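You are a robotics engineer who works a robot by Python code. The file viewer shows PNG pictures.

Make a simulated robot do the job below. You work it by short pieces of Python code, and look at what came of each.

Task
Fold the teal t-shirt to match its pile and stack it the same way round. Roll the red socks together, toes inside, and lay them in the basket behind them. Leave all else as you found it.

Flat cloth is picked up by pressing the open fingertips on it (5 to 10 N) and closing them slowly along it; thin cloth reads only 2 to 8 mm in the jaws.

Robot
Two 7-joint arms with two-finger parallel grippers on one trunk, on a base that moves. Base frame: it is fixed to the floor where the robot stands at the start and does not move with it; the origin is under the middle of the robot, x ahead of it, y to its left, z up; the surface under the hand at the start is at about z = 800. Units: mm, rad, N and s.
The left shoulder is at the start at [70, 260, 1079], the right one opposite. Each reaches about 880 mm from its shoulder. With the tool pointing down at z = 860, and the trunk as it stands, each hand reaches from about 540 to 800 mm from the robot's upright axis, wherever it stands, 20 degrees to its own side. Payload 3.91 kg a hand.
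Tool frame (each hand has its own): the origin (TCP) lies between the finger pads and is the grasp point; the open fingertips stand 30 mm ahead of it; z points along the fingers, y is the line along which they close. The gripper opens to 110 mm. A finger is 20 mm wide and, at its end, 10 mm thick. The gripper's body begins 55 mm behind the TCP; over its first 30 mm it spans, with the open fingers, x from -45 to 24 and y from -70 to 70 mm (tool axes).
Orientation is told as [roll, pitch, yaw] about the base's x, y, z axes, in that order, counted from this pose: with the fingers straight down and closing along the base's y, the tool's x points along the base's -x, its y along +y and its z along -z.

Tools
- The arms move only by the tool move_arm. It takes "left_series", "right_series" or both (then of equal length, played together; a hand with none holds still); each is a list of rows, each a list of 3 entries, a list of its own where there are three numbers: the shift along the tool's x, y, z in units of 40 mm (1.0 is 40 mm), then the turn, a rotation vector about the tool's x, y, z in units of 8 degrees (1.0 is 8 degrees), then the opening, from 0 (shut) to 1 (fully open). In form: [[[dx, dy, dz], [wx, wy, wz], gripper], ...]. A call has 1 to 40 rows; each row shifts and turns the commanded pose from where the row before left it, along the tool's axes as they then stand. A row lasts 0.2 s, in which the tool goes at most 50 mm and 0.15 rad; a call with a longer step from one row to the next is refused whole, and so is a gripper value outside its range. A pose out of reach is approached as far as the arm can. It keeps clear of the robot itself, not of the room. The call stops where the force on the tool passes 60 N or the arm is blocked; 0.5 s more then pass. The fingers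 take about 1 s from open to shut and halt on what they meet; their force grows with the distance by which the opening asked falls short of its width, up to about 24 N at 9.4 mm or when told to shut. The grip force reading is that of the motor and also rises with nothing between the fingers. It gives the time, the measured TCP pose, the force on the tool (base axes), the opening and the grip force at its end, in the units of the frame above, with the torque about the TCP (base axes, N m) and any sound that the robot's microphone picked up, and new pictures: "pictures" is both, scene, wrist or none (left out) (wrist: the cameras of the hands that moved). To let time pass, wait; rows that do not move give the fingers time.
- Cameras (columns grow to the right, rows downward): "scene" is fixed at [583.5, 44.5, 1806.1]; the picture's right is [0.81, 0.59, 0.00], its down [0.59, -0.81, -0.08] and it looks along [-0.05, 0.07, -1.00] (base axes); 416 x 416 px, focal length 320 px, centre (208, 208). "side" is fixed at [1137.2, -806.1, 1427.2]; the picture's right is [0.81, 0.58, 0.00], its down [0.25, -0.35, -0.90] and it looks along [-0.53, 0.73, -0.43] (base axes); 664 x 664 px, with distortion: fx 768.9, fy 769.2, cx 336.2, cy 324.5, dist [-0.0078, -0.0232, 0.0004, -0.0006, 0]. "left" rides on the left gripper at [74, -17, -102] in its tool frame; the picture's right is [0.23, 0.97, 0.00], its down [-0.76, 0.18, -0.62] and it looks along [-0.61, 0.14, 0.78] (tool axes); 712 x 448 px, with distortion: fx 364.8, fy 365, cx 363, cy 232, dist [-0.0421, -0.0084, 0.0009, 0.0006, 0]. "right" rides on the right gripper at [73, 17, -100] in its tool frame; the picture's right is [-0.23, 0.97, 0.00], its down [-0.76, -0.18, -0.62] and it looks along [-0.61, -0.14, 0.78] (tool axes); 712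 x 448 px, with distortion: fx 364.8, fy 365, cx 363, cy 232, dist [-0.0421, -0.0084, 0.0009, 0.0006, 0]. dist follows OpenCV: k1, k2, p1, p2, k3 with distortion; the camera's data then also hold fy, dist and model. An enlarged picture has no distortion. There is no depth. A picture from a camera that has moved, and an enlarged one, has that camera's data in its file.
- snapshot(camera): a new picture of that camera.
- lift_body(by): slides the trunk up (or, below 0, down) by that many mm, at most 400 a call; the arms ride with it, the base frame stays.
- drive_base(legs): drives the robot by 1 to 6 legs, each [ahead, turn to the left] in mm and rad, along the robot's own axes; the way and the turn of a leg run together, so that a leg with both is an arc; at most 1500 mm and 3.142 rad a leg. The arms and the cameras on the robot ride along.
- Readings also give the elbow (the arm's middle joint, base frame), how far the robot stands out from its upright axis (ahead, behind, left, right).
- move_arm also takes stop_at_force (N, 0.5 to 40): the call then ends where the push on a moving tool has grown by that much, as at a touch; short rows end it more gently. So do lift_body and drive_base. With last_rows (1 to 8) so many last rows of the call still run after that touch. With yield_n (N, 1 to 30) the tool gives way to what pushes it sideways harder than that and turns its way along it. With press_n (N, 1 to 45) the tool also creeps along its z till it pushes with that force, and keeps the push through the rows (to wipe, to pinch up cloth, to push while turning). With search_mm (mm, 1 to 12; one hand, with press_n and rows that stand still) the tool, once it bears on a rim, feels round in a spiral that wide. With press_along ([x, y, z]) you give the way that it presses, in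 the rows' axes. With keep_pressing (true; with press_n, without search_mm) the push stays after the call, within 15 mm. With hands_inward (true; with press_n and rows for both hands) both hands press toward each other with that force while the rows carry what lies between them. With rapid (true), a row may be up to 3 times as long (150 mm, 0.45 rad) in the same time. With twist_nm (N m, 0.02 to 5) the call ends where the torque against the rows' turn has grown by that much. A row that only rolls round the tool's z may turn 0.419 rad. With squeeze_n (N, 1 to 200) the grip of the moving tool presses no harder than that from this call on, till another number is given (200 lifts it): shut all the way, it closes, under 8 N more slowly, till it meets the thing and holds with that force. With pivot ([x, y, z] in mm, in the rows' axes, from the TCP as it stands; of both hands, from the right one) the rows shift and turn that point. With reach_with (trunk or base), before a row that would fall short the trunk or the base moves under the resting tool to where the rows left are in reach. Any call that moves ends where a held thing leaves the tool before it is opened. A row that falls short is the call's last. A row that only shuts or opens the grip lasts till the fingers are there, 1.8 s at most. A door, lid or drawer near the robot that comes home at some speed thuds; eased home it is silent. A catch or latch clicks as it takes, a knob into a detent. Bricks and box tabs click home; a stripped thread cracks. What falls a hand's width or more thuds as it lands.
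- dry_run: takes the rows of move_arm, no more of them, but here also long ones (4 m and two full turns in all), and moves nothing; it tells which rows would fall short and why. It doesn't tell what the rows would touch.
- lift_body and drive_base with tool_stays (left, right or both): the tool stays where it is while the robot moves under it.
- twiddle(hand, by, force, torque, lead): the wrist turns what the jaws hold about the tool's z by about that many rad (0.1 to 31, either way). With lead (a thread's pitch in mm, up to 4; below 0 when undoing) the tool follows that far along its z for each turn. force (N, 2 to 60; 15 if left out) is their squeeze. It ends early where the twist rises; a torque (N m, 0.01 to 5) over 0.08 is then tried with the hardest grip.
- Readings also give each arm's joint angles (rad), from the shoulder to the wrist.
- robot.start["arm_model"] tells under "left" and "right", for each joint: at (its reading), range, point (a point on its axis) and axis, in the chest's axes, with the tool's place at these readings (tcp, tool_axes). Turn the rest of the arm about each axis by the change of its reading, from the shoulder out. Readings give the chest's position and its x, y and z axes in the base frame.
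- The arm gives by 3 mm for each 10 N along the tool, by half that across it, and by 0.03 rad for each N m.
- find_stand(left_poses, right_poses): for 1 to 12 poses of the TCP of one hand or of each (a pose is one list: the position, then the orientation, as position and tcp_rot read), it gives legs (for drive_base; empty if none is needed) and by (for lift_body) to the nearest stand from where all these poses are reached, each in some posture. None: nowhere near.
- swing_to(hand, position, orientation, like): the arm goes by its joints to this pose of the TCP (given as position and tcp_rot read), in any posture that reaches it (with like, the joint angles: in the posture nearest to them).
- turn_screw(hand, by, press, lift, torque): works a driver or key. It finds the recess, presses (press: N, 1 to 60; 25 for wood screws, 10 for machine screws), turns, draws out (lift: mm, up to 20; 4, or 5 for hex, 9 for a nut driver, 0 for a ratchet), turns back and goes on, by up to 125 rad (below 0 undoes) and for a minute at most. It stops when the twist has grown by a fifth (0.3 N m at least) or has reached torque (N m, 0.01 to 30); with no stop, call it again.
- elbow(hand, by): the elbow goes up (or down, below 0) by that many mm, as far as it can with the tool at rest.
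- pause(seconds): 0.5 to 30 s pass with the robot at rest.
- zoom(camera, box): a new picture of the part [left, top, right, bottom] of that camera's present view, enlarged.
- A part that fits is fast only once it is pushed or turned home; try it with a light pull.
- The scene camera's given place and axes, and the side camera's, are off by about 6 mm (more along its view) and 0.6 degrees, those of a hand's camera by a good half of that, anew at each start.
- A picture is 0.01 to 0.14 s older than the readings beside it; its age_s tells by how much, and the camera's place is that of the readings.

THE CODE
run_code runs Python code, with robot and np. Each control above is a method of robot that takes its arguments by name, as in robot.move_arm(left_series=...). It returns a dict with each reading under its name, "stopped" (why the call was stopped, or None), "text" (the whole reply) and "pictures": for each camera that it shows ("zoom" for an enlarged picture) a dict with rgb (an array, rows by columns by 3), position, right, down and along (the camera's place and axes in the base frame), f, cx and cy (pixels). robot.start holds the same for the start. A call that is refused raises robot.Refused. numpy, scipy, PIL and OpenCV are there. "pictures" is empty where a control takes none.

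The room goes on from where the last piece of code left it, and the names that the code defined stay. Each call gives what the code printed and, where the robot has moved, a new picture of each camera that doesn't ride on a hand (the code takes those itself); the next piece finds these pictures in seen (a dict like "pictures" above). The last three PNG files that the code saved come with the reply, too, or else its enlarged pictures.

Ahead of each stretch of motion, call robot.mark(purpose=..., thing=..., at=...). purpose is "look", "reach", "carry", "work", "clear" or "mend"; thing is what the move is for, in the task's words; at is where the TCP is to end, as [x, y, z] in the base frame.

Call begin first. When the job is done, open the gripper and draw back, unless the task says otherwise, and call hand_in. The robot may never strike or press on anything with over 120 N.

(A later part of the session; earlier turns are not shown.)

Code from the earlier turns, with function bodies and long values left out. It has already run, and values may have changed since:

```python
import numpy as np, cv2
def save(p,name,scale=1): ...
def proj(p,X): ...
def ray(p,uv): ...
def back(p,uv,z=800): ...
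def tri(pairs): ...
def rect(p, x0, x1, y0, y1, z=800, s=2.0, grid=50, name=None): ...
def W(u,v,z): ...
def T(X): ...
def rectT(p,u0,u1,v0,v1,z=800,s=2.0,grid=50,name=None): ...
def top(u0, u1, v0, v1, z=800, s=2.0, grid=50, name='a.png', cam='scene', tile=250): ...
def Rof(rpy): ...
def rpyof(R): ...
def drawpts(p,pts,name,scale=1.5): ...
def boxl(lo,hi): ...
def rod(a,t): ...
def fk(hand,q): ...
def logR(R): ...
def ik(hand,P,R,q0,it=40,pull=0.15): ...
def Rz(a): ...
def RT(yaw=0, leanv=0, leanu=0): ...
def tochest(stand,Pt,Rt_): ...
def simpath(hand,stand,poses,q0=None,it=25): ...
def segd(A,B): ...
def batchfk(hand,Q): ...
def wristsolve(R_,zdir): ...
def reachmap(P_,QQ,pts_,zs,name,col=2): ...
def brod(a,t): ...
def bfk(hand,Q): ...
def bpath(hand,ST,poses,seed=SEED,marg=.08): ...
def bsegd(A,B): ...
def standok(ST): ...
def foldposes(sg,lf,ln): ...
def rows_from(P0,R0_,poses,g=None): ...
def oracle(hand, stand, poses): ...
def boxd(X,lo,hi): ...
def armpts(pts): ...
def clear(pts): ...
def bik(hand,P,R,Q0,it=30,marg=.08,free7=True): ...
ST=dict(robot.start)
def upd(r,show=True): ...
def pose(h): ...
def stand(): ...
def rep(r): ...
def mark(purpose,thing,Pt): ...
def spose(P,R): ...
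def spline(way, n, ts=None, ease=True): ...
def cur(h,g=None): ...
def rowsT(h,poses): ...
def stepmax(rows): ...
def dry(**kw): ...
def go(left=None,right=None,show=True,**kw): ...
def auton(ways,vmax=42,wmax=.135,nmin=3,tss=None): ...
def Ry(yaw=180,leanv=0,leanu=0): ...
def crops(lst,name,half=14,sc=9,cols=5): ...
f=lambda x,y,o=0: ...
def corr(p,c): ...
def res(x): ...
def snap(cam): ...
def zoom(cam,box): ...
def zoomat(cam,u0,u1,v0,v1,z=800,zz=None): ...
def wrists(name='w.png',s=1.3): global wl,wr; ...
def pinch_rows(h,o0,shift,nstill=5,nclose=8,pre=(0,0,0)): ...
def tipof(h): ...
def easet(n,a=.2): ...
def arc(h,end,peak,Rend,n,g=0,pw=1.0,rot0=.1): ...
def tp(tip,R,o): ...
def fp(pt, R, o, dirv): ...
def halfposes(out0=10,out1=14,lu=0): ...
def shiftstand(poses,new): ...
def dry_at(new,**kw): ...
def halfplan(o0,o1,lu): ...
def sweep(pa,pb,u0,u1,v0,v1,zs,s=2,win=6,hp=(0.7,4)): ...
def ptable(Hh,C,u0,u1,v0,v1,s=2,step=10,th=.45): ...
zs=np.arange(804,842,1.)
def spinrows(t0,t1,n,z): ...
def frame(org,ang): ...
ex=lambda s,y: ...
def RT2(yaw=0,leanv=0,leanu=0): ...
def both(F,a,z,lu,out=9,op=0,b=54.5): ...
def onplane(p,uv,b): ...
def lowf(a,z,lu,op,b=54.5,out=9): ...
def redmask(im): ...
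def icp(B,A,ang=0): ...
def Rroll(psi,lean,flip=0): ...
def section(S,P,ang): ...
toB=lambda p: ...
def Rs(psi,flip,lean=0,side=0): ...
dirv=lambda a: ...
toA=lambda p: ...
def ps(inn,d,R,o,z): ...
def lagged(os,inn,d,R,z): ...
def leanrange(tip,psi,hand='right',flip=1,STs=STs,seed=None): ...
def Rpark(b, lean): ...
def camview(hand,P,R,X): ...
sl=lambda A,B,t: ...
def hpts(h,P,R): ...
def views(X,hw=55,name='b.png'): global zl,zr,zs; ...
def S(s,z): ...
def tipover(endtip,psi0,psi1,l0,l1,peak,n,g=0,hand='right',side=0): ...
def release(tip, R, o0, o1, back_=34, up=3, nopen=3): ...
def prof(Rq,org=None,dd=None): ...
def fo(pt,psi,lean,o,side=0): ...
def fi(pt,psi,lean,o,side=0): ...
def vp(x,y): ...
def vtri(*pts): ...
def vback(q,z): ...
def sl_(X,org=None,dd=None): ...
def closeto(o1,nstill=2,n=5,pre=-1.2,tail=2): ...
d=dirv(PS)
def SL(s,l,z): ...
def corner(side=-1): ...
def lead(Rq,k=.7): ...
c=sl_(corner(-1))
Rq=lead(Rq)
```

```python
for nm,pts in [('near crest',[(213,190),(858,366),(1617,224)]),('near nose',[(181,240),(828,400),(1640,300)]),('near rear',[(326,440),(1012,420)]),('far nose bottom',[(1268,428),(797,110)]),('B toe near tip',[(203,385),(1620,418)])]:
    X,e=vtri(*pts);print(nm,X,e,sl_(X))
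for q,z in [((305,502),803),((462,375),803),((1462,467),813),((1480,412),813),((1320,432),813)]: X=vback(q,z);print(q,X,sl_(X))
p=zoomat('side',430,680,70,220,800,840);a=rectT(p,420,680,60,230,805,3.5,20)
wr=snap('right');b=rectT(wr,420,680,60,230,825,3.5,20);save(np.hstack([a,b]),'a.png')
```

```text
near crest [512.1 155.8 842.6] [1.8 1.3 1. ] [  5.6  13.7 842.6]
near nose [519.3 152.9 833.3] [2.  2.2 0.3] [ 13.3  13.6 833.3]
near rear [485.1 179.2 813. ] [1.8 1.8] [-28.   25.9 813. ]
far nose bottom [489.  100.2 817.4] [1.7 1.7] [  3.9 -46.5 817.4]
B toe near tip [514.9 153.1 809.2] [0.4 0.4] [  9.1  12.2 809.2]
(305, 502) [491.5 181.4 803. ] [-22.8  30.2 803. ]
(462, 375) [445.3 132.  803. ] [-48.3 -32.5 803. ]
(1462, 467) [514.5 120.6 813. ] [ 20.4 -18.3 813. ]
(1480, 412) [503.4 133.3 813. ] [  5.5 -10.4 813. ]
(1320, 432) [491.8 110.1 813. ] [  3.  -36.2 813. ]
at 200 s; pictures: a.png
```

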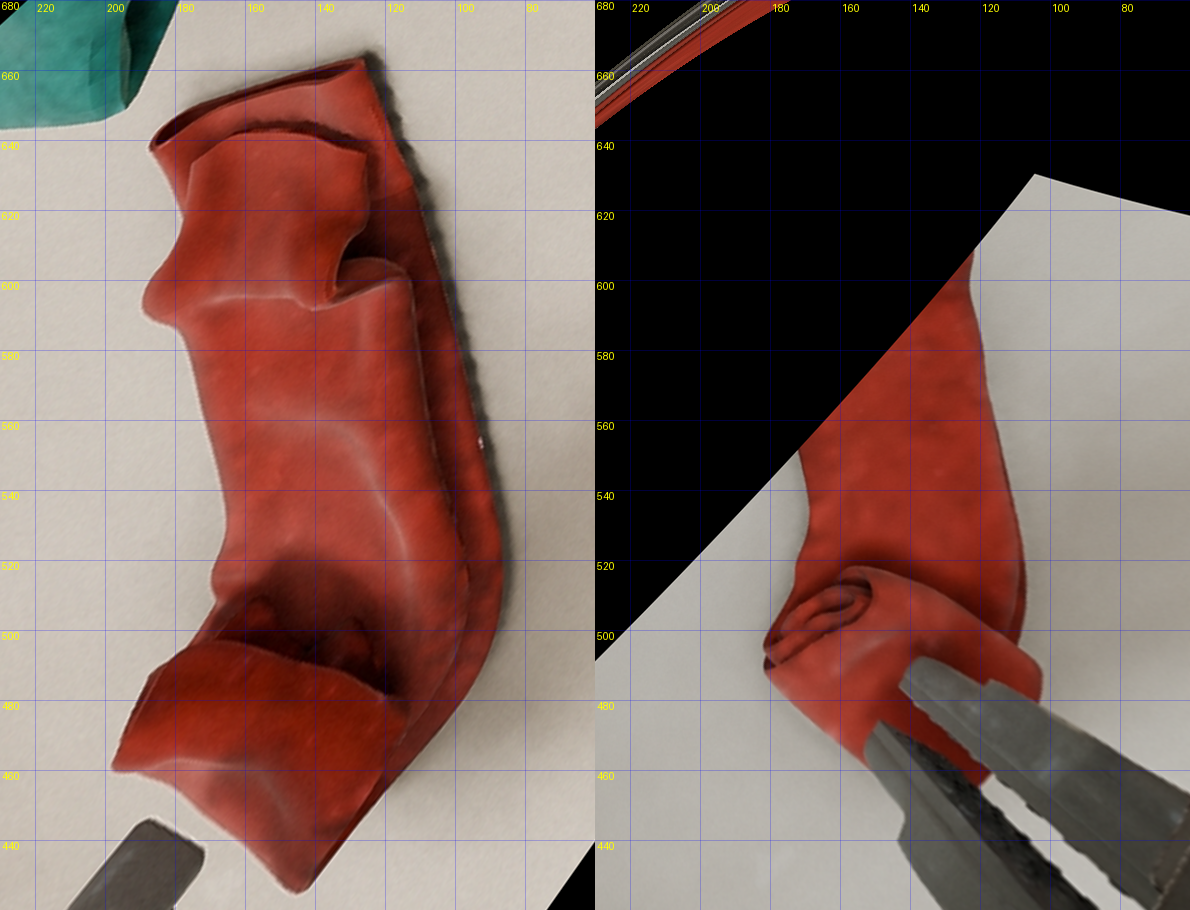

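```python
N0=np.array([472.5,158.6,0]);PS=-42;d=dirv(PS)
print(sl_(corner(-1)),sl_(corner(1)))
seq=[(32,845,3,26,-34),(46,843,9,46,-38),(54,833,15,62,-41),(55,821.5,19,66,-42),(50,818.5,19,62,-42),(42,819,17,54,-42),(34,821,14,45,-42),(26,822.5,11,35,-42),(19,823,9,26,-42)]
Rq=lead([fi(SL(s,-1,z),ps,l,o) for s,z,l,o,ps in seq],.5);print(stepmax(rowsT('right',Rq)))
mark('mend','red socks: the roll',Rq[-1][0])
go(right=Rq);views((480,152,825),48)
```

```text
[ 13.   -4.5 844.1] [ 20.7  -2.9 844.1]
(np.float64(9.6), np.float64(0.126))
t 202.2 stopped None stand [  25.2   69.8   40.2 1162.3]
  left [508.7 441.4 926.7] z [-0.14 -0.39 -0.91] x [ 0.31  0.86 -0.41] open 109.9 grip 0.0 F [1.5 0.4 0. ] q [ 1.75 -0.34 -2.54  0.6  -0.84  1.33  0.23]
  right [480.  150.6 854.3] z [-0.12  0.11 -0.99] x [ 0.67  0.74 -0.  ] open 25.7 grip 0.0 F [ 0.3  0.3 -0.3] q [ 1.78  0.72 -2.09  2.27 -1.02 -0.08 -0.24]
  * right joints allow a turn about the tool's z of [3.142, -2.618]
  * stops so far 1
at 202 s; pictures: scene, side, b.png
```

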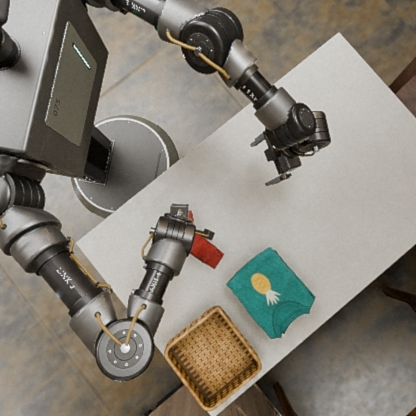

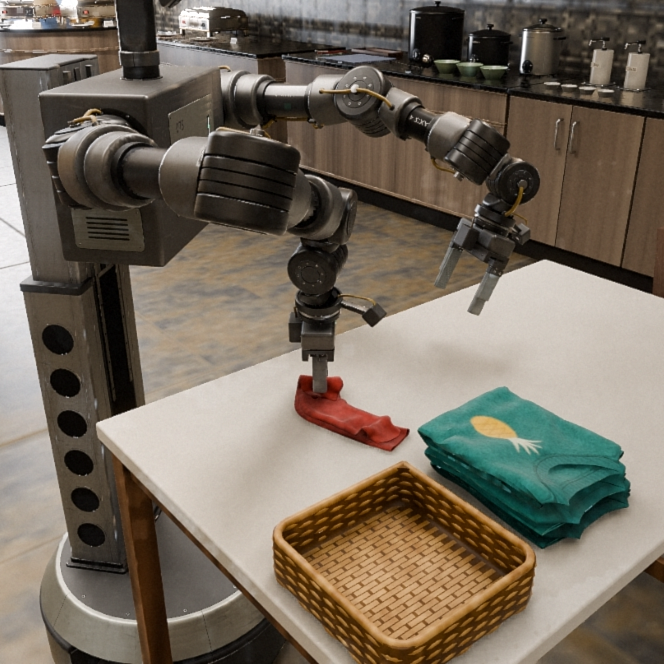

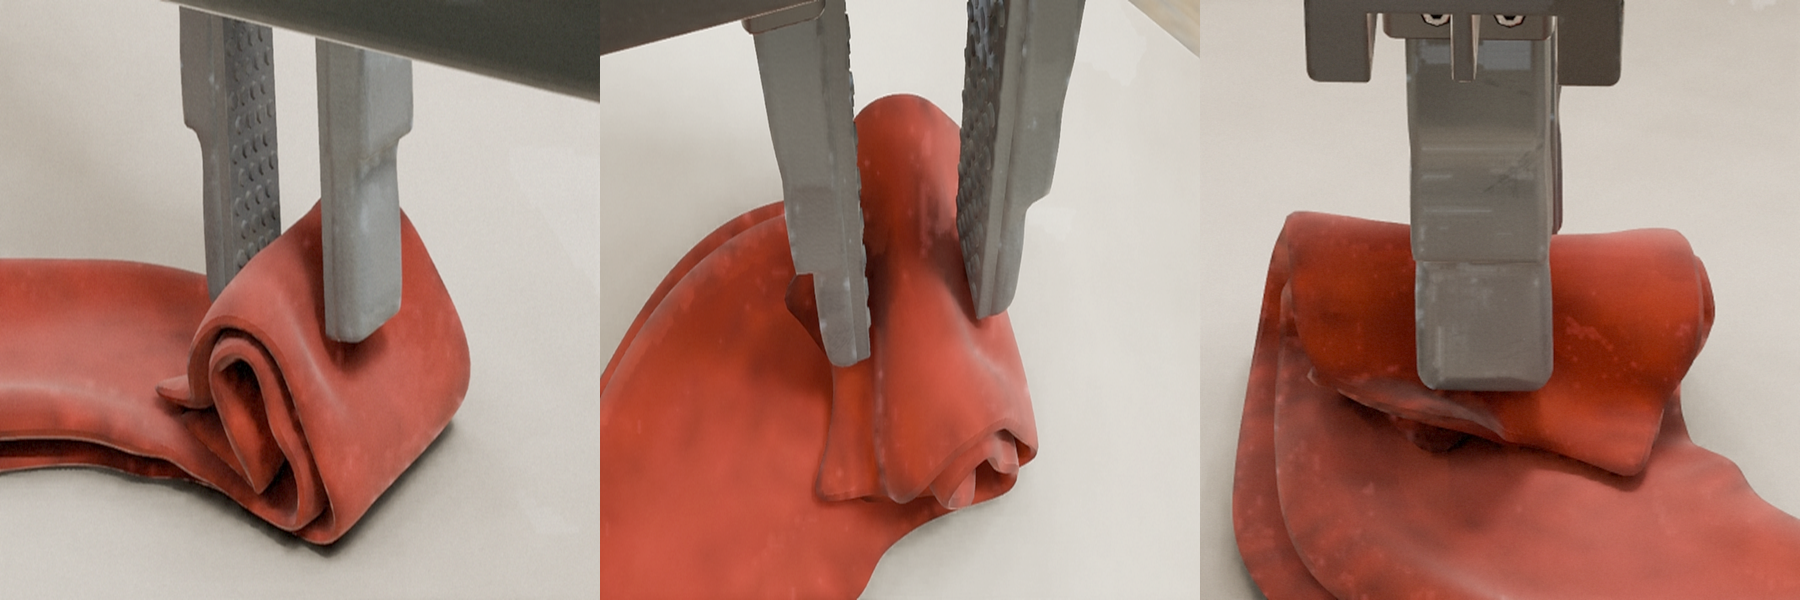

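```python
for nm,pts in [('A toe near tip',[(160,392),(820,497),(1635,473)]),('near crest',[(228,322),(1000,432),(1690,245)])]:
    X,e=vtri(*pts);print(nm,X,e,sl_(X))
for q,z in [((328,545),803),((455,420),803),((1440,452),810)]: X=vback(q,z);print(q,X,sl_(X))
views((484,158,822),30)
```

```text
A toe near tip [512.7 153.  808. ] [1.1 1.  0.5] [ 33.6  22.7 808. ]
near crest [494.7 181.8 833.3] [4.9 5.6 3. ] [  1.   32.1 833.3]
(328, 545) [475.2 194.8 803. ] [-22.2  28.7 803. ]
(455, 420) [436.  148.7 803. ] [-20.5 -31.8 803. ]
(1440, 452) [490.4 130.9 810. ] [ 31.8  -8.6 810. ]
at 202 s; pictures: b.png
```

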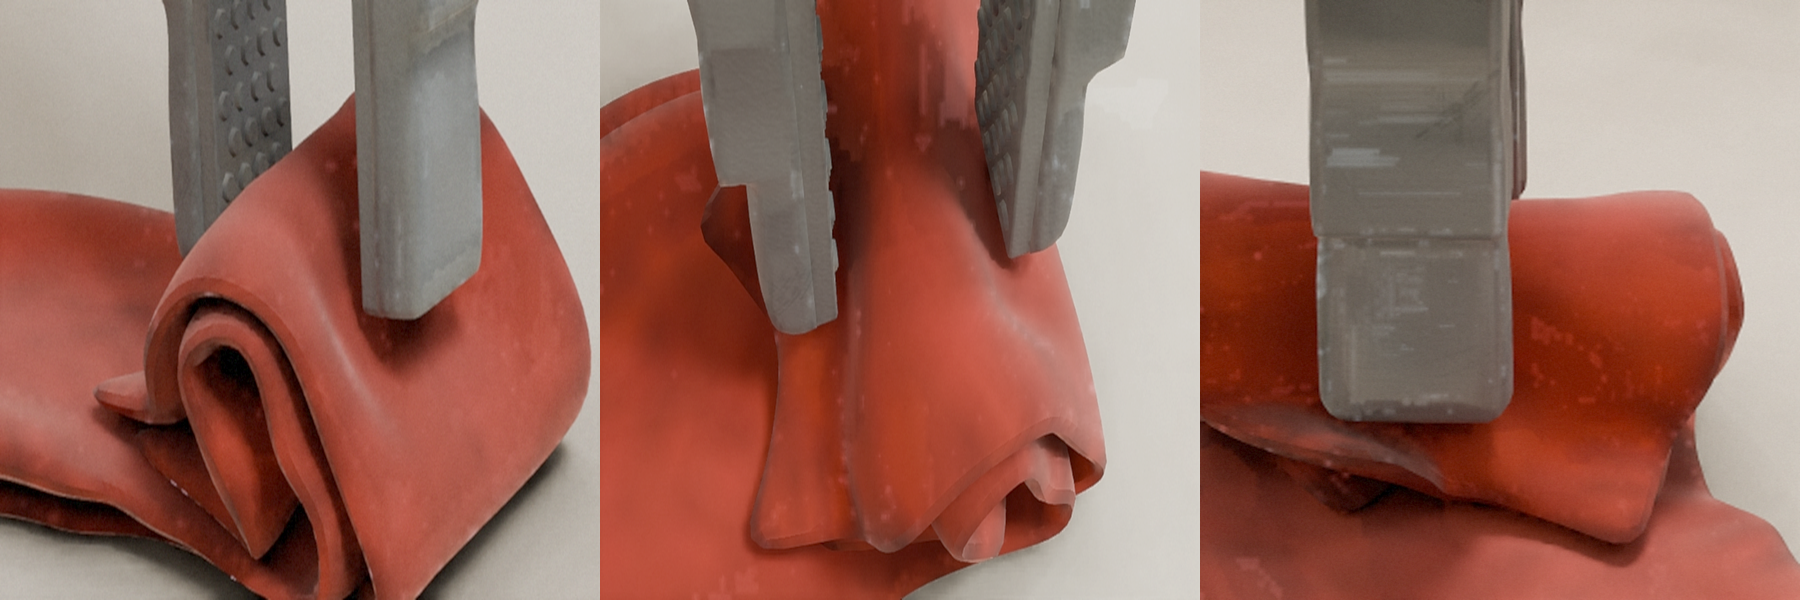

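```python
seq=[(20,823,6,34),(21,820,2,40),(21,817.5,0,40),(18,817.5,0,34),(14,817.5,0,26),(11,817.5,0,18),(8,817.5,0,11),(6.5,817.5,0,7)]
Rq=lead([fi(SL(s,-1,z),-42,l,o) for s,z,l,o in seq],.5);Rq+=[(Rq[-1][0],Rq[-1][1],0)]*2
go(right=Rq);views((478,156,824),40)
```

```text
t 210.3 stopped None stand [  25.3   69.8   40.2 1162.4]
  left [508.9 440.9 926.8] z [-0.14 -0.39 -0.91] x [ 0.31  0.86 -0.41] open 109.9 grip 0.1 F [ 0.9 -0.1  0.2] q [ 1.75 -0.34 -2.54  0.6  -0.84  1.33  0.23]
  right [473.9 156.  848.1] z [ 0. -0. -1.] x [ 0.67  0.74 -0.  ] open 7.9 grip 10.3 F [0.5 0.1 0.1] q [ 1.78  0.55 -2.11  2.28 -1.13 -0.13 -0.06]
  * right joints allow a turn about the tool's z of [2.967, -2.793]
  * stops so far 1
at 210 s; pictures: scene, side, b.png
```

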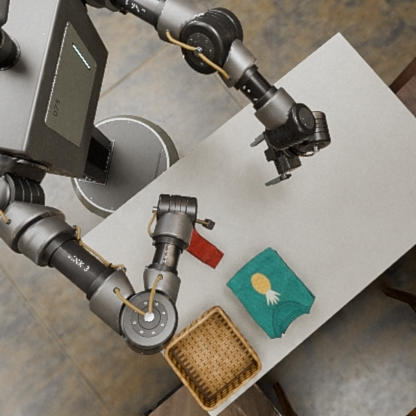

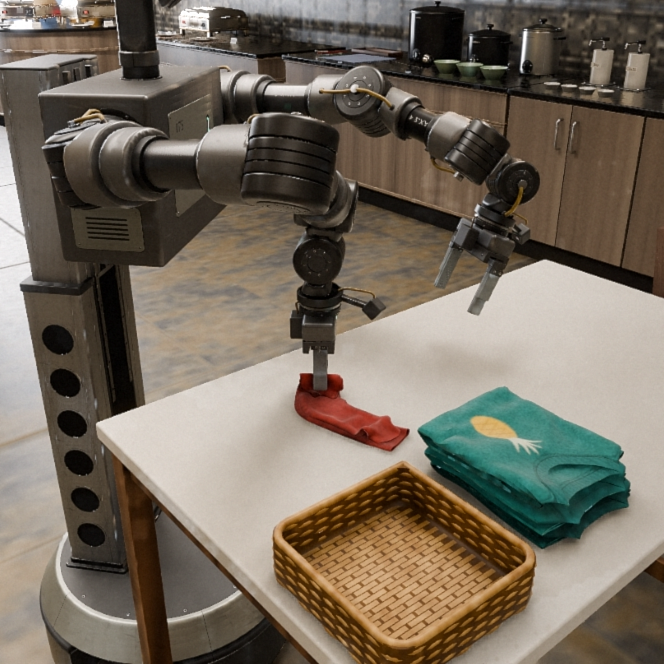

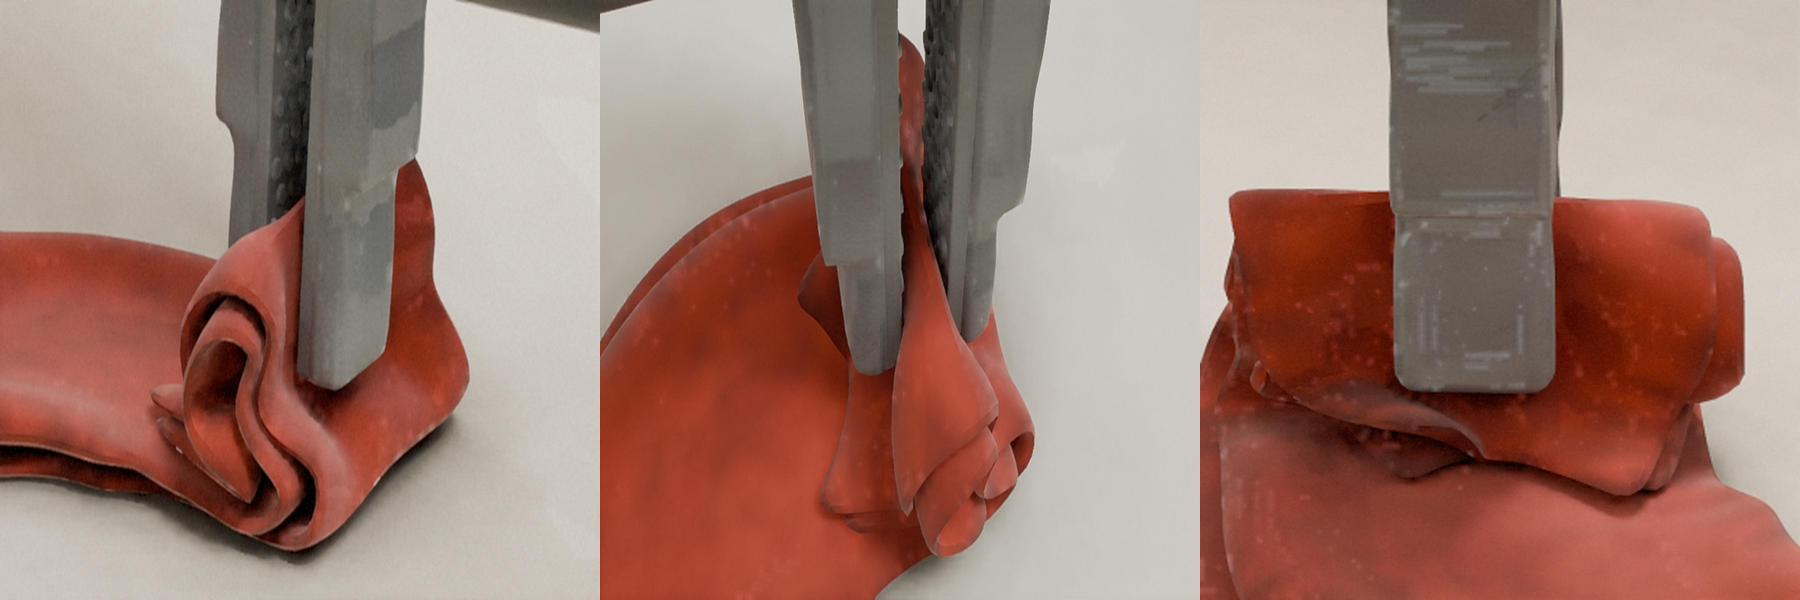

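```python
Rq=[tp(SL(s,l,z),Rs(ps,1,ln),0) for s,l,z,ps,ln in [(1.5,-1,824,-42,1),(1,-1,835,-41,4),(1.5,-1,846,-39,9),(4,0,853,-36,15),(8,1,855,-33,21)]]
mark('work','red socks: roll from the toes',(519,140,845))
go(right=Rq);views((484,154,832),45)
```

```text
t 211.9 stopped None stand [  25.3   69.8   40.2 1161.7]
  left [508.7 441.4 926.9] z [-0.14 -0.39 -0.91] x [ 0.31  0.86 -0.41] open 109.9 grip 0.0 F [0.9 0.1 0.5] q [ 1.75 -0.34 -2.54  0.6  -0.84  1.33  0.23]
  right [488.1 148.6 882.8] z [-0.3   0.2  -0.93] x [0.54 0.84 0.  ] open 7.6 grip 9.7 F [ 0.2  0.1 -0.3] q [ 1.81  0.88 -2.05  2.21 -0.93  0.15 -0.57]
  * right joints allow a turn about the tool's z of [3.491, -2.443]
  * stops so far 1
at 212 s; pictures: scene, side, b.png
```

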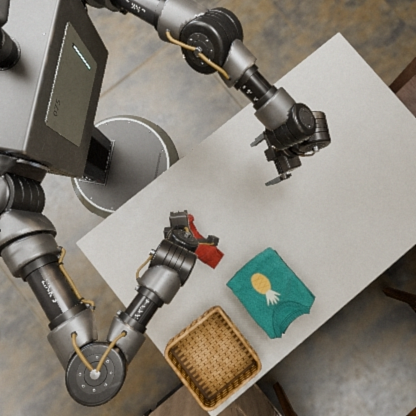

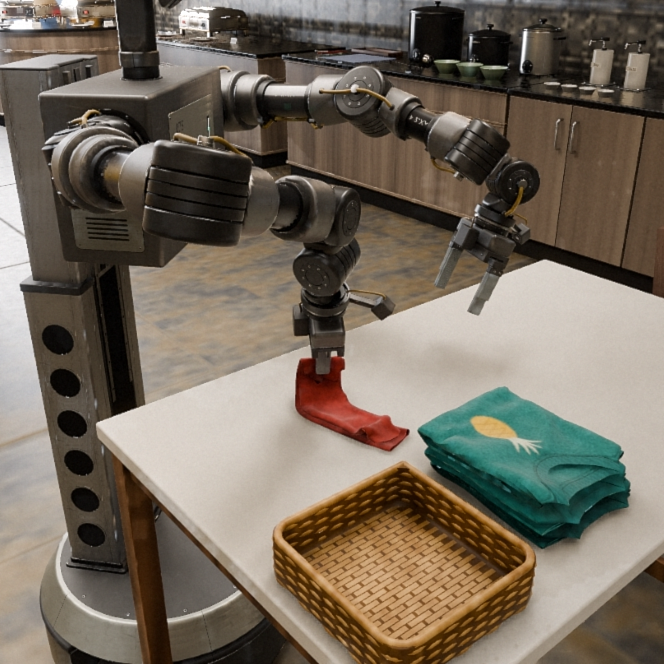

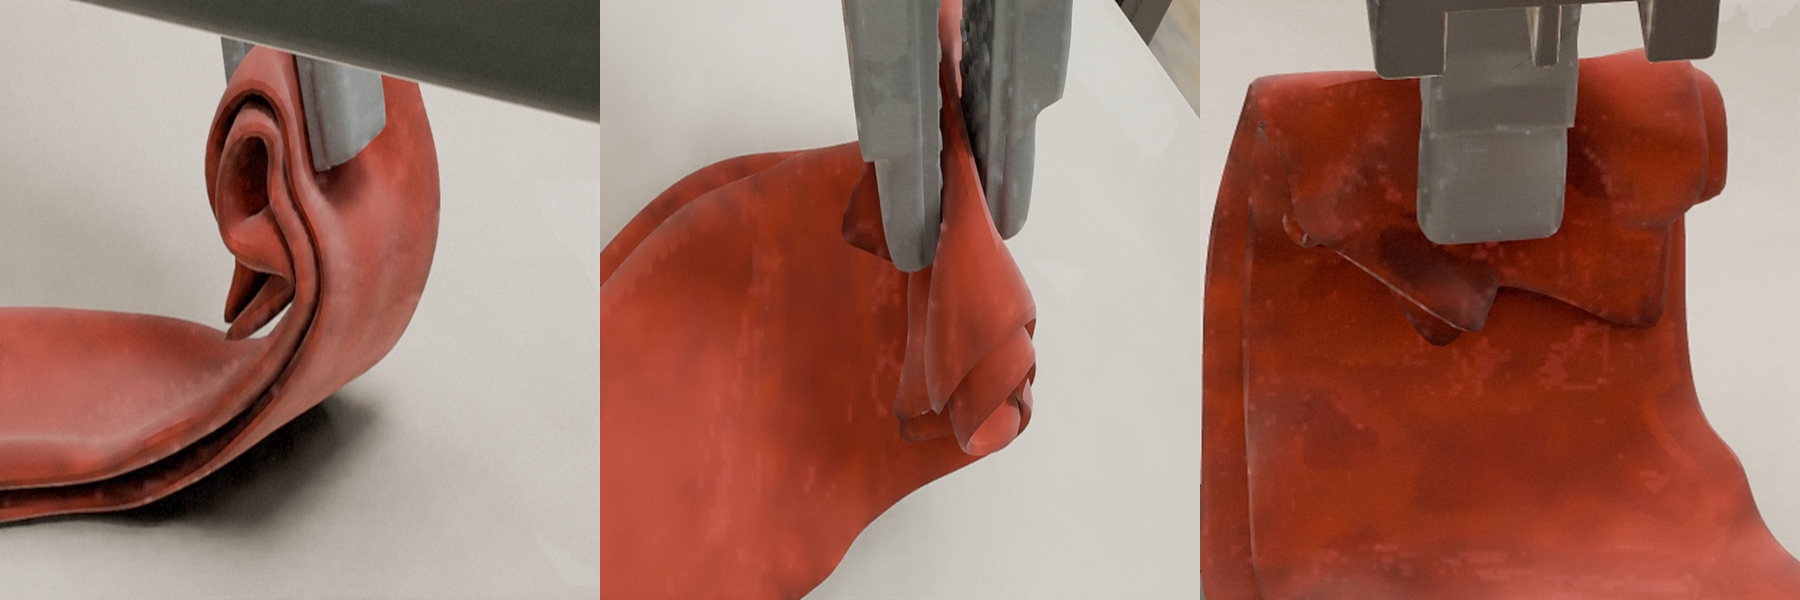

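```python
Rq=[tp(t,Rs(ps,1,ln),0) for t,ps,ln in [((481.5,153.5,854),-31,27),((484.5,152.8,851),-29,34),((487.5,152,846),-27,41),((489.5,151.5,840),-25,47),((490.5,151.3,834),-24,52),((491,151.2,829.5),-23,55),((491,151.2,828),-23,55)]]
print(np.round(tipof('right'),1),stepmax(rowsT('right',Rq)))
go(right=Rq);views((492,151,820),45)
```

```text
[479.  154.5 854.8] (np.float64(9.4), np.float64(0.127))
t 213.8 stopped None stand [  25.2   69.8   40.2 1161.7]
  left [508.8 440.8 927. ] z [-0.14 -0.39 -0.91] x [ 0.31  0.86 -0.41] open 109.9 grip 0.0 F [1.1 0.2 0.1] q [ 1.75 -0.34 -2.54  0.6  -0.84  1.33  0.23]
  right [513.4 141.  845.1] z [-0.75  0.32 -0.57] x [ 0.39  0.92 -0.  ] open 7.6 grip 10.2 F [ 0.   0.  -0.3] q [ 1.54  0.96 -2.06  1.74 -0.71  0.81 -1.13]
  * right joints allow a turn about the tool's z of [4.363, -1.92]
  * stops so far 1
at 214 s; pictures: scene, side, b.png
```

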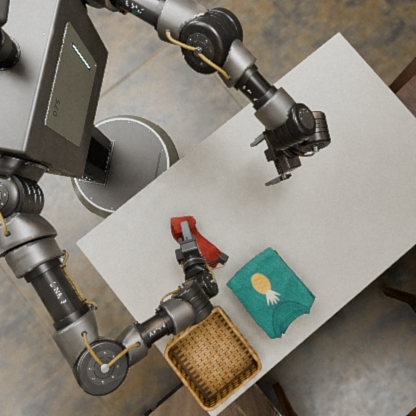

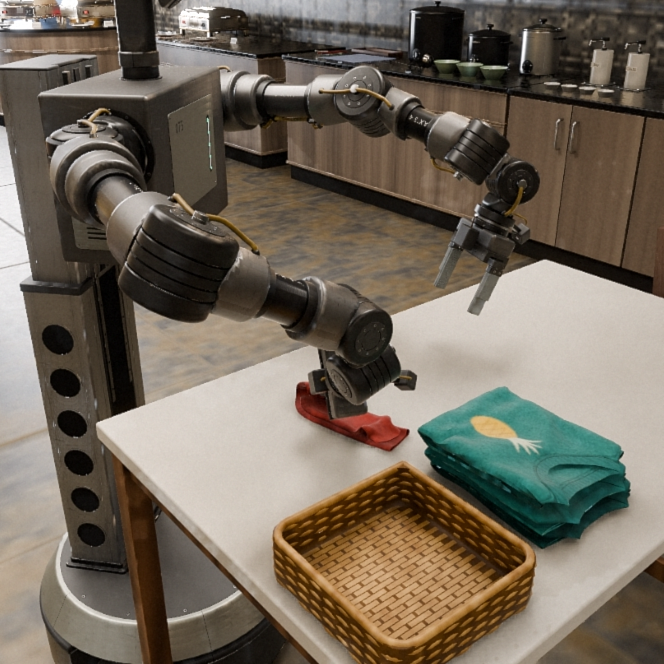

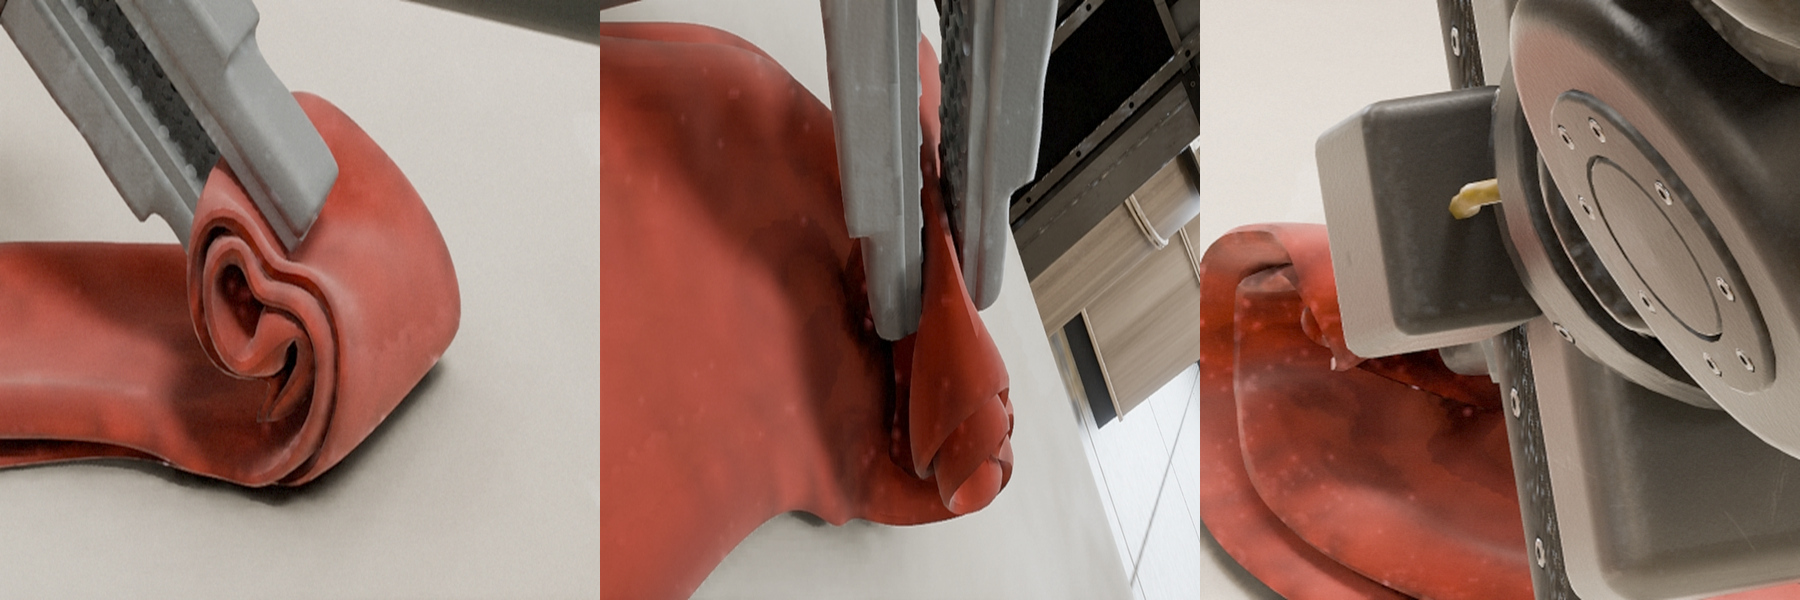

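```python
N0=np.array([491,151.2,0.]);PS=-24;d=dirv(PS)
Rq=[fo(S(s,z),PS,l,o) for s,z,l,o in [(2,829.5,55,0),(4,829.5,54,15),(5,831,50,15),(8,831.5,43,18),(11,831,36,23),(13,830,29,29),(15,828,22,34),(16,825,14,37),(16,823,7,37),(15,827,1,35),(14,833,-3,32),(13,838,-6,29)]]
print(stepmax(rowsT('right',Rq)))
go(right=Rq);views((497,148,820),45)
```

```text
(np.float64(8.5), np.float64(0.14))
t 216.6 stopped None stand [  25.2   69.8   40.2 1163.2]
  left [508.7 441.2 926.8] z [-0.14 -0.39 -0.91] x [ 0.31  0.86 -0.41] open 109.9 grip 0.0 F [1.  0.  0.1] q [ 1.75 -0.34 -2.54  0.59 -0.83  1.33  0.23]
  right [513.4 141.4 869.1] z [ 0.1  -0.04 -0.99] x [0.41 0.91 0.  ] open 28.7 grip 0.1 F [ 0.6  0.4 -0.2] q [ 1.87  0.58 -2.15  2.26 -1.19 -0.11 -0.41]
  * right joints allow a turn about the tool's z of [3.316, -2.618]
  * stops so far 1
at 217 s; pictures: scene, side, b.png
```

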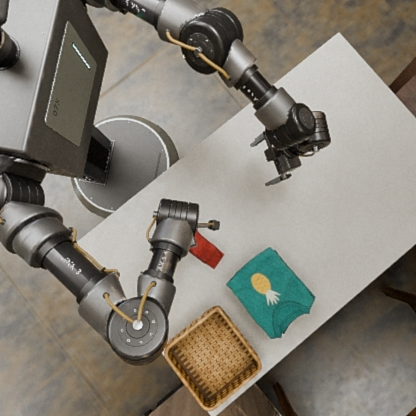

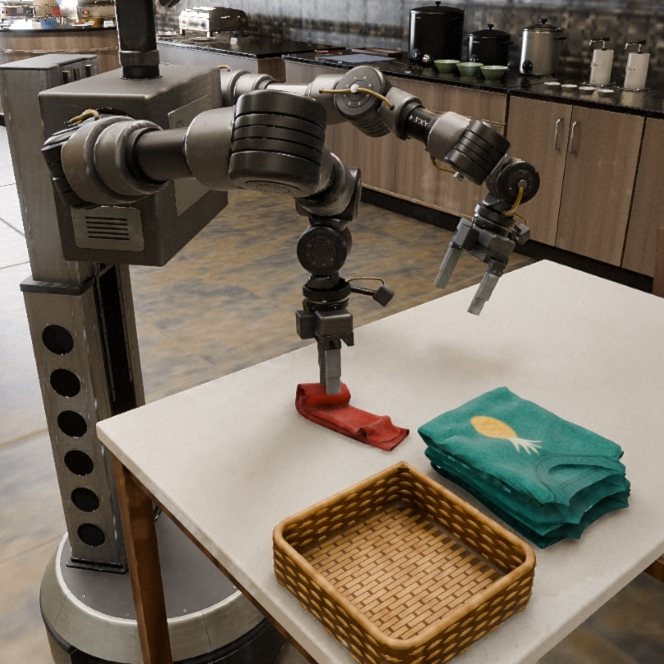

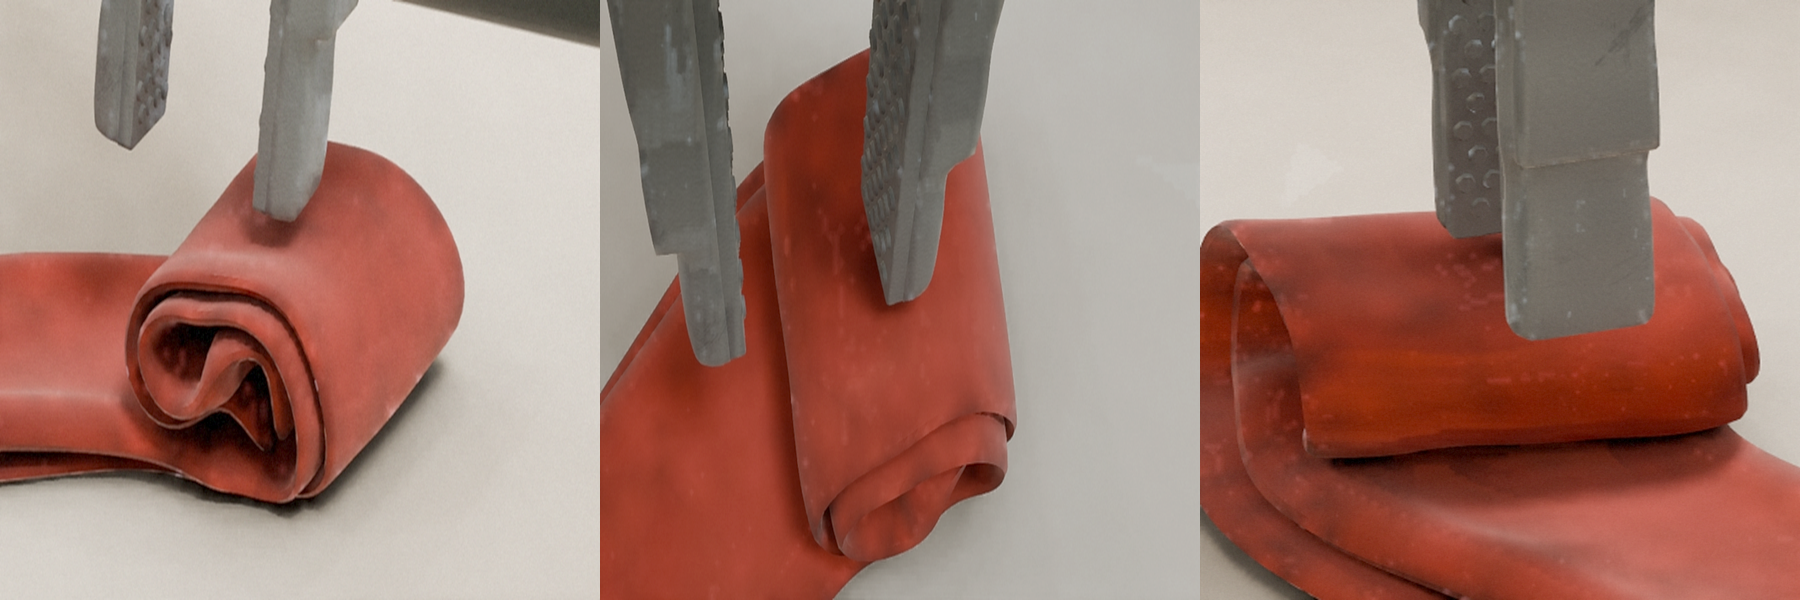

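```python
for nm,pts in [('near nose A',[(127,335),(815,540),(1745,408)]),('near rear A',[(330,440),(1014,425)]),('far nose bottom',[(1308,452),(766,125)])]:
    X,e=vtri(*pts);print(nm,X,e,sl_(X))
for q,z in [((303,498),803),((440,360),803),((1225,225),830)]: X=vback(q,z);print(q,X,sl_(X))
wr=snap('right');a=rectT(wr,430,620,70,220,820,4,20);b=rectT(wr,430,620,70,220,806,4,20);save(np.hstack([a,b]),'a.png')
views((497,148,820),45,'c.png') if False else None
Hh,C=sweep(zr,zs,470,540,100,190,np.arange(805,845,1.),s=2,win=4);ptable(Hh,C,470,540,100,190)
```

```text
near nose A [535.6 161.6 816.7] [2.1 2.  2. ] [ 36.5  27.6 816.7]
near rear A [489.7 177.6 811.7] [1.5 1.5] [-11.9  23.6 811.7]
far nose bottom [503.7 101.7 817.7] [3. 3.] [ 31.7 -40.1 817.7]
(303, 498) [496.9 180.  803. ] [ -6.3  28.7 803. ]
(440, 360) [459.  129.9 803. ] [-20.6 -32.5 803. ]
(1225, 225) [464.8 119.9 830. ] [-11.2 -39.3 830. ]
      185  175  165  155  145  135  125  115  105
 535  822  820  819  805  805  805    .    .  818
 525  823  818  816  812  812  813  806  808    .
 515  824  818  844    .  825    .  814  814  841
 505  822  822    .    .    .    .  829  815  815
 495  822  822    .    .    .    .    .  806  825
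 485    .    .    .    .  806    .    .    .  837
 475    .    .    .  817  818    .    .    .  836
at 217 s; pictures: a.png
```

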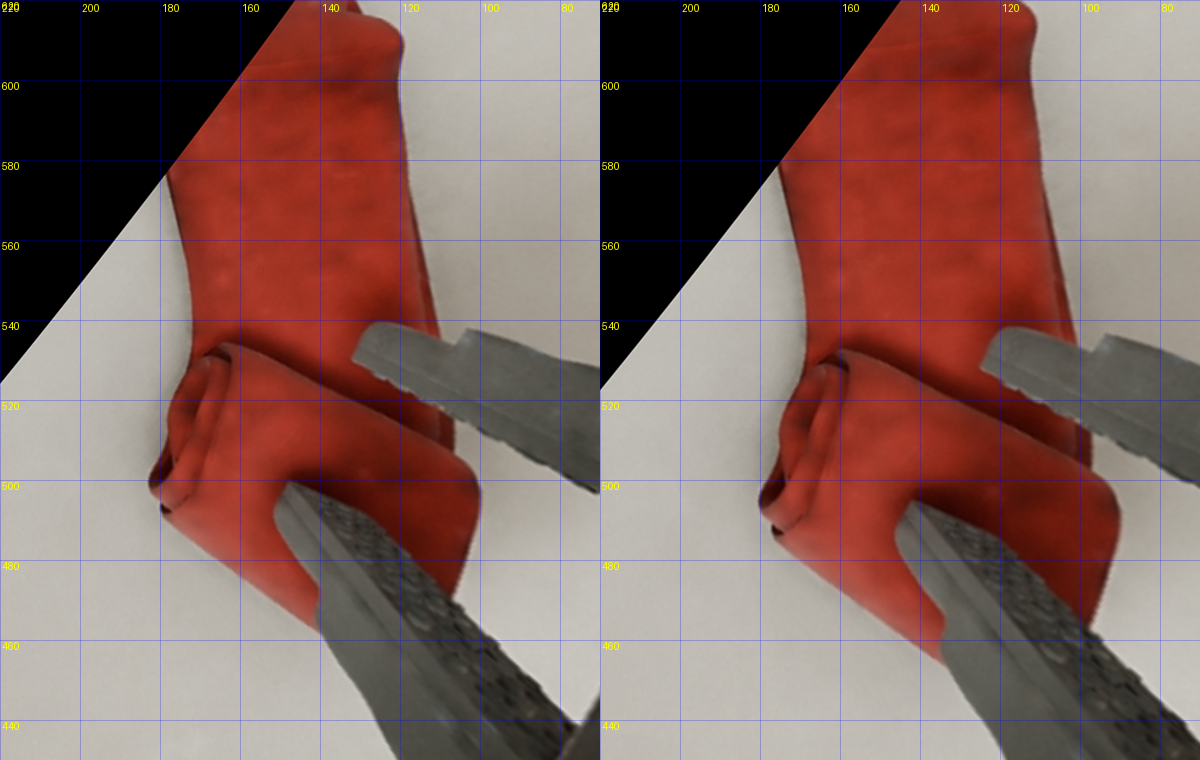

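```python
seq=[(41,-2,842,-4,38),(38,-4,842.5,-2,49),(35,-5,840,-2,59),(33,-5.5,832,-3,61),(32,-5.5,823,-4,61),(31.5,-5.5,814,-4,61),(31.5,-5.5,807,-4,61)]
Rq=lead([fi(SL(s,l,z),-22.5,ln,o) for s,l,z,ln,o in seq],.5)
mark('reach','red socks: the roll',Rq[-1][0])
go(right=Rq,show=False);views((497,142,820),45,'a.png')
DD=dirv(-22.5);mark('work','red socks: roll on',SL(16,-5,835))
print(ST['right_opening'],T(ST['right_wrist_force']))
```

```text
60.1 [0.50934005 0.02393138 1.2       ]
at 218 s; pictures: scene, side, a.png
```

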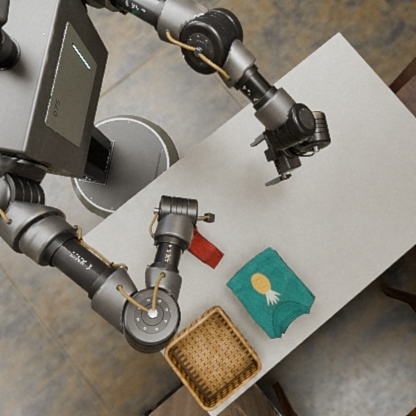

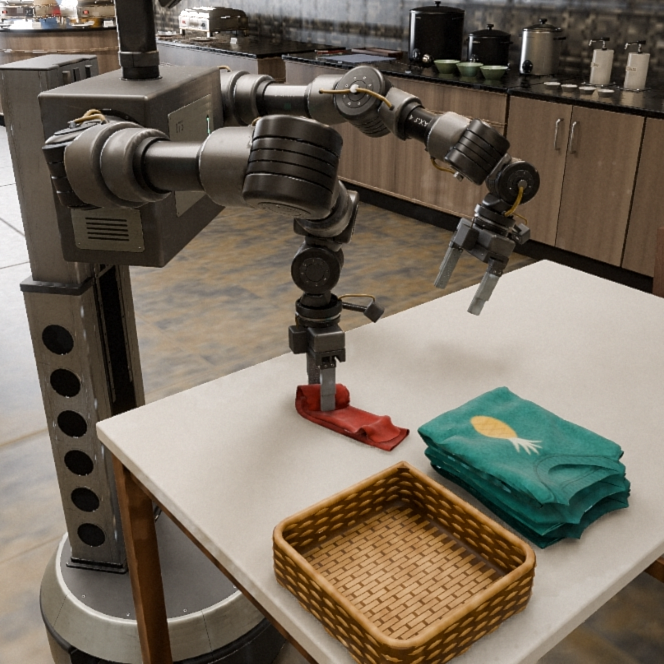

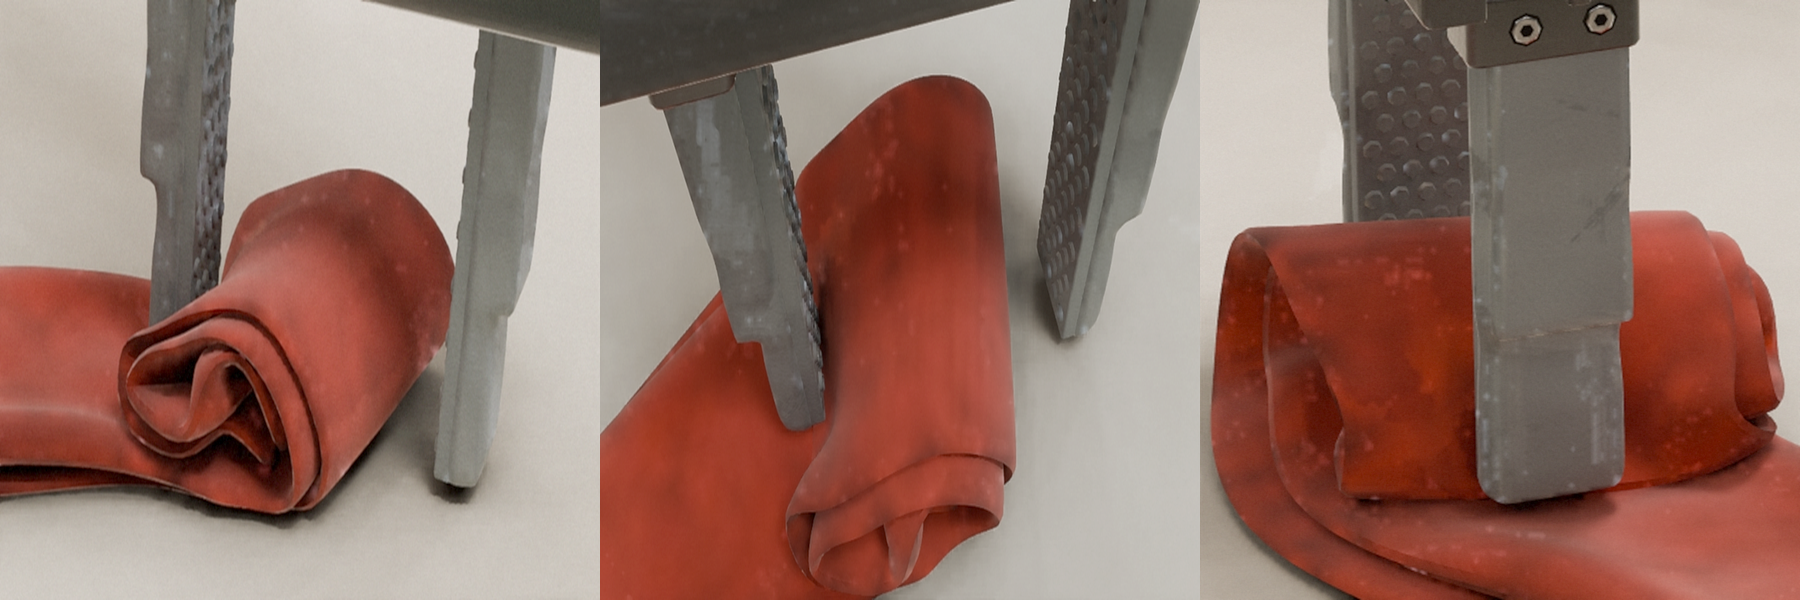

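```python
go(right=lead(closeto(28,2,6,pre=-.8,tail=1),.5),press_n=4);views((503,139,822),45)
```

```text
t 220.4 stopped None stand [  25.2   69.8   40.2 1161.9]
  left [508.5 440.9 927. ] z [-0.14 -0.39 -0.91] x [ 0.31  0.86 -0.41] open 109.9 grip 0.0 F [ 1.3 -0.1  0.2] q [ 1.75 -0.34 -2.54  0.6  -0.84  1.33  0.23]
  right [501.9 139.7 833.8] z [ 0.06 -0.03 -1.  ] x [ 0.38  0.93 -0.  ] open 28.1 grip 0.6 F [-0.6  0.9  3.2] q [ 1.78  0.58 -2.17  2.24 -1.14 -0.18 -0.48]
  * right joints allow a turn about the tool's z of [3.491, -2.443]
  * stops so far 1
at 220 s; pictures: scene, side, b.png
```

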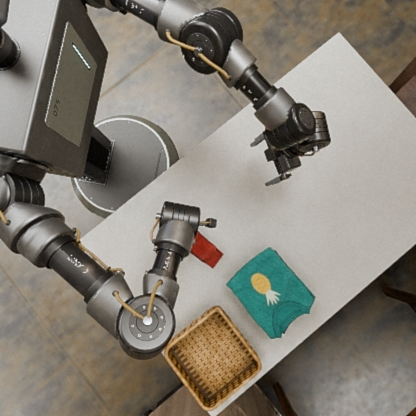

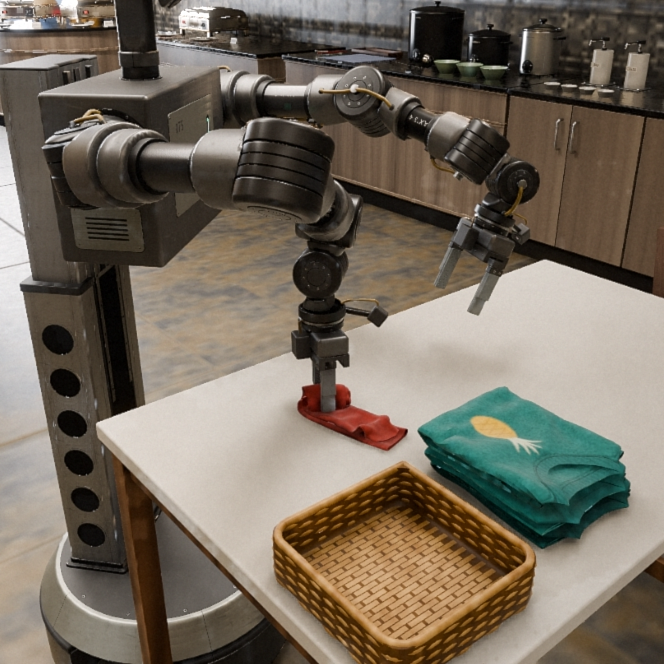

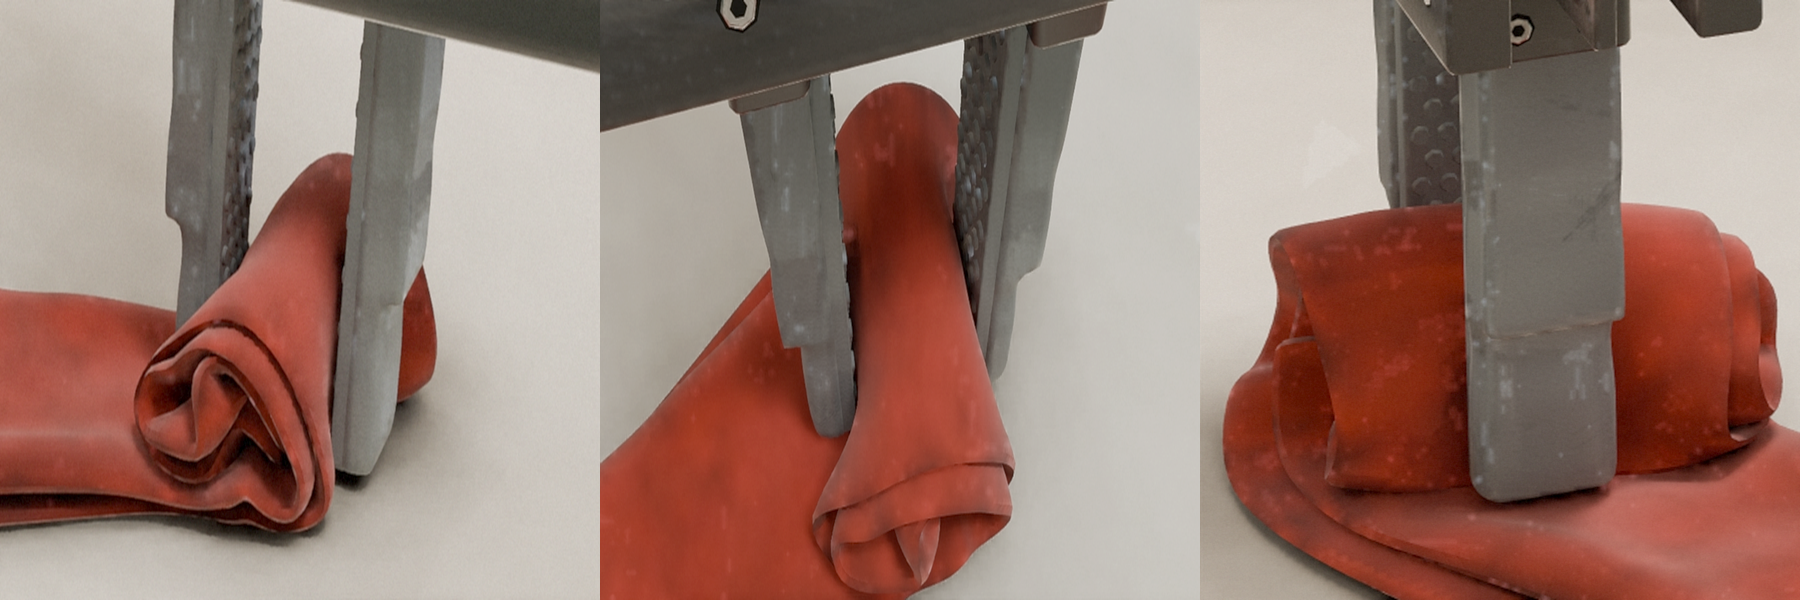

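```python
c0=corner(1);print(np.round(c0,1))
seq=[(0,0,805.5,-22,3,28),(0,0,808,-20,10,27),(0.5,0,812,-17,17,26),(1.5,0,816,-13,23,24),(3,0,820,-9,29,22),(5,0,822.5,-5,35,20)]
Rq=[fi(np.array([c0[0]+du,c0[1]+dv,z]),ps,l,o) for du,dv,z,ps,l,o in seq]
print(stepmax(rowsT('right',Rq)))
go(right=Rq);views((515,136,828),45)
```

```text
[516.7 133.5 804.8]
(np.float64(6.7), np.float64(0.133))
t 222.2 stopped None stand [  25.2   69.8   40.2 1161.9]
  left [508.8 440.8 927.1] z [-0.14 -0.39 -0.91] x [ 0.31  0.86 -0.41] open 109.9 grip 0.1 F [ 1.2 -0.3  0.2] q [ 1.75 -0.34 -2.54  0.6  -0.84  1.33  0.23]
  right [531.1 131.4 851.7] z [-0.57  0.06 -0.82] x [0.09 1.   0.  ] open 18.8 grip 0.8 F [ 0.2  0.  -0.2] q [ 1.72  0.82 -2.13  1.8  -0.98  0.6  -1.36]
  * right joints allow a turn about the tool's z of [4.363, -1.745]
  * stops so far 1
at 222 s; pictures: scene, side, b.png
```

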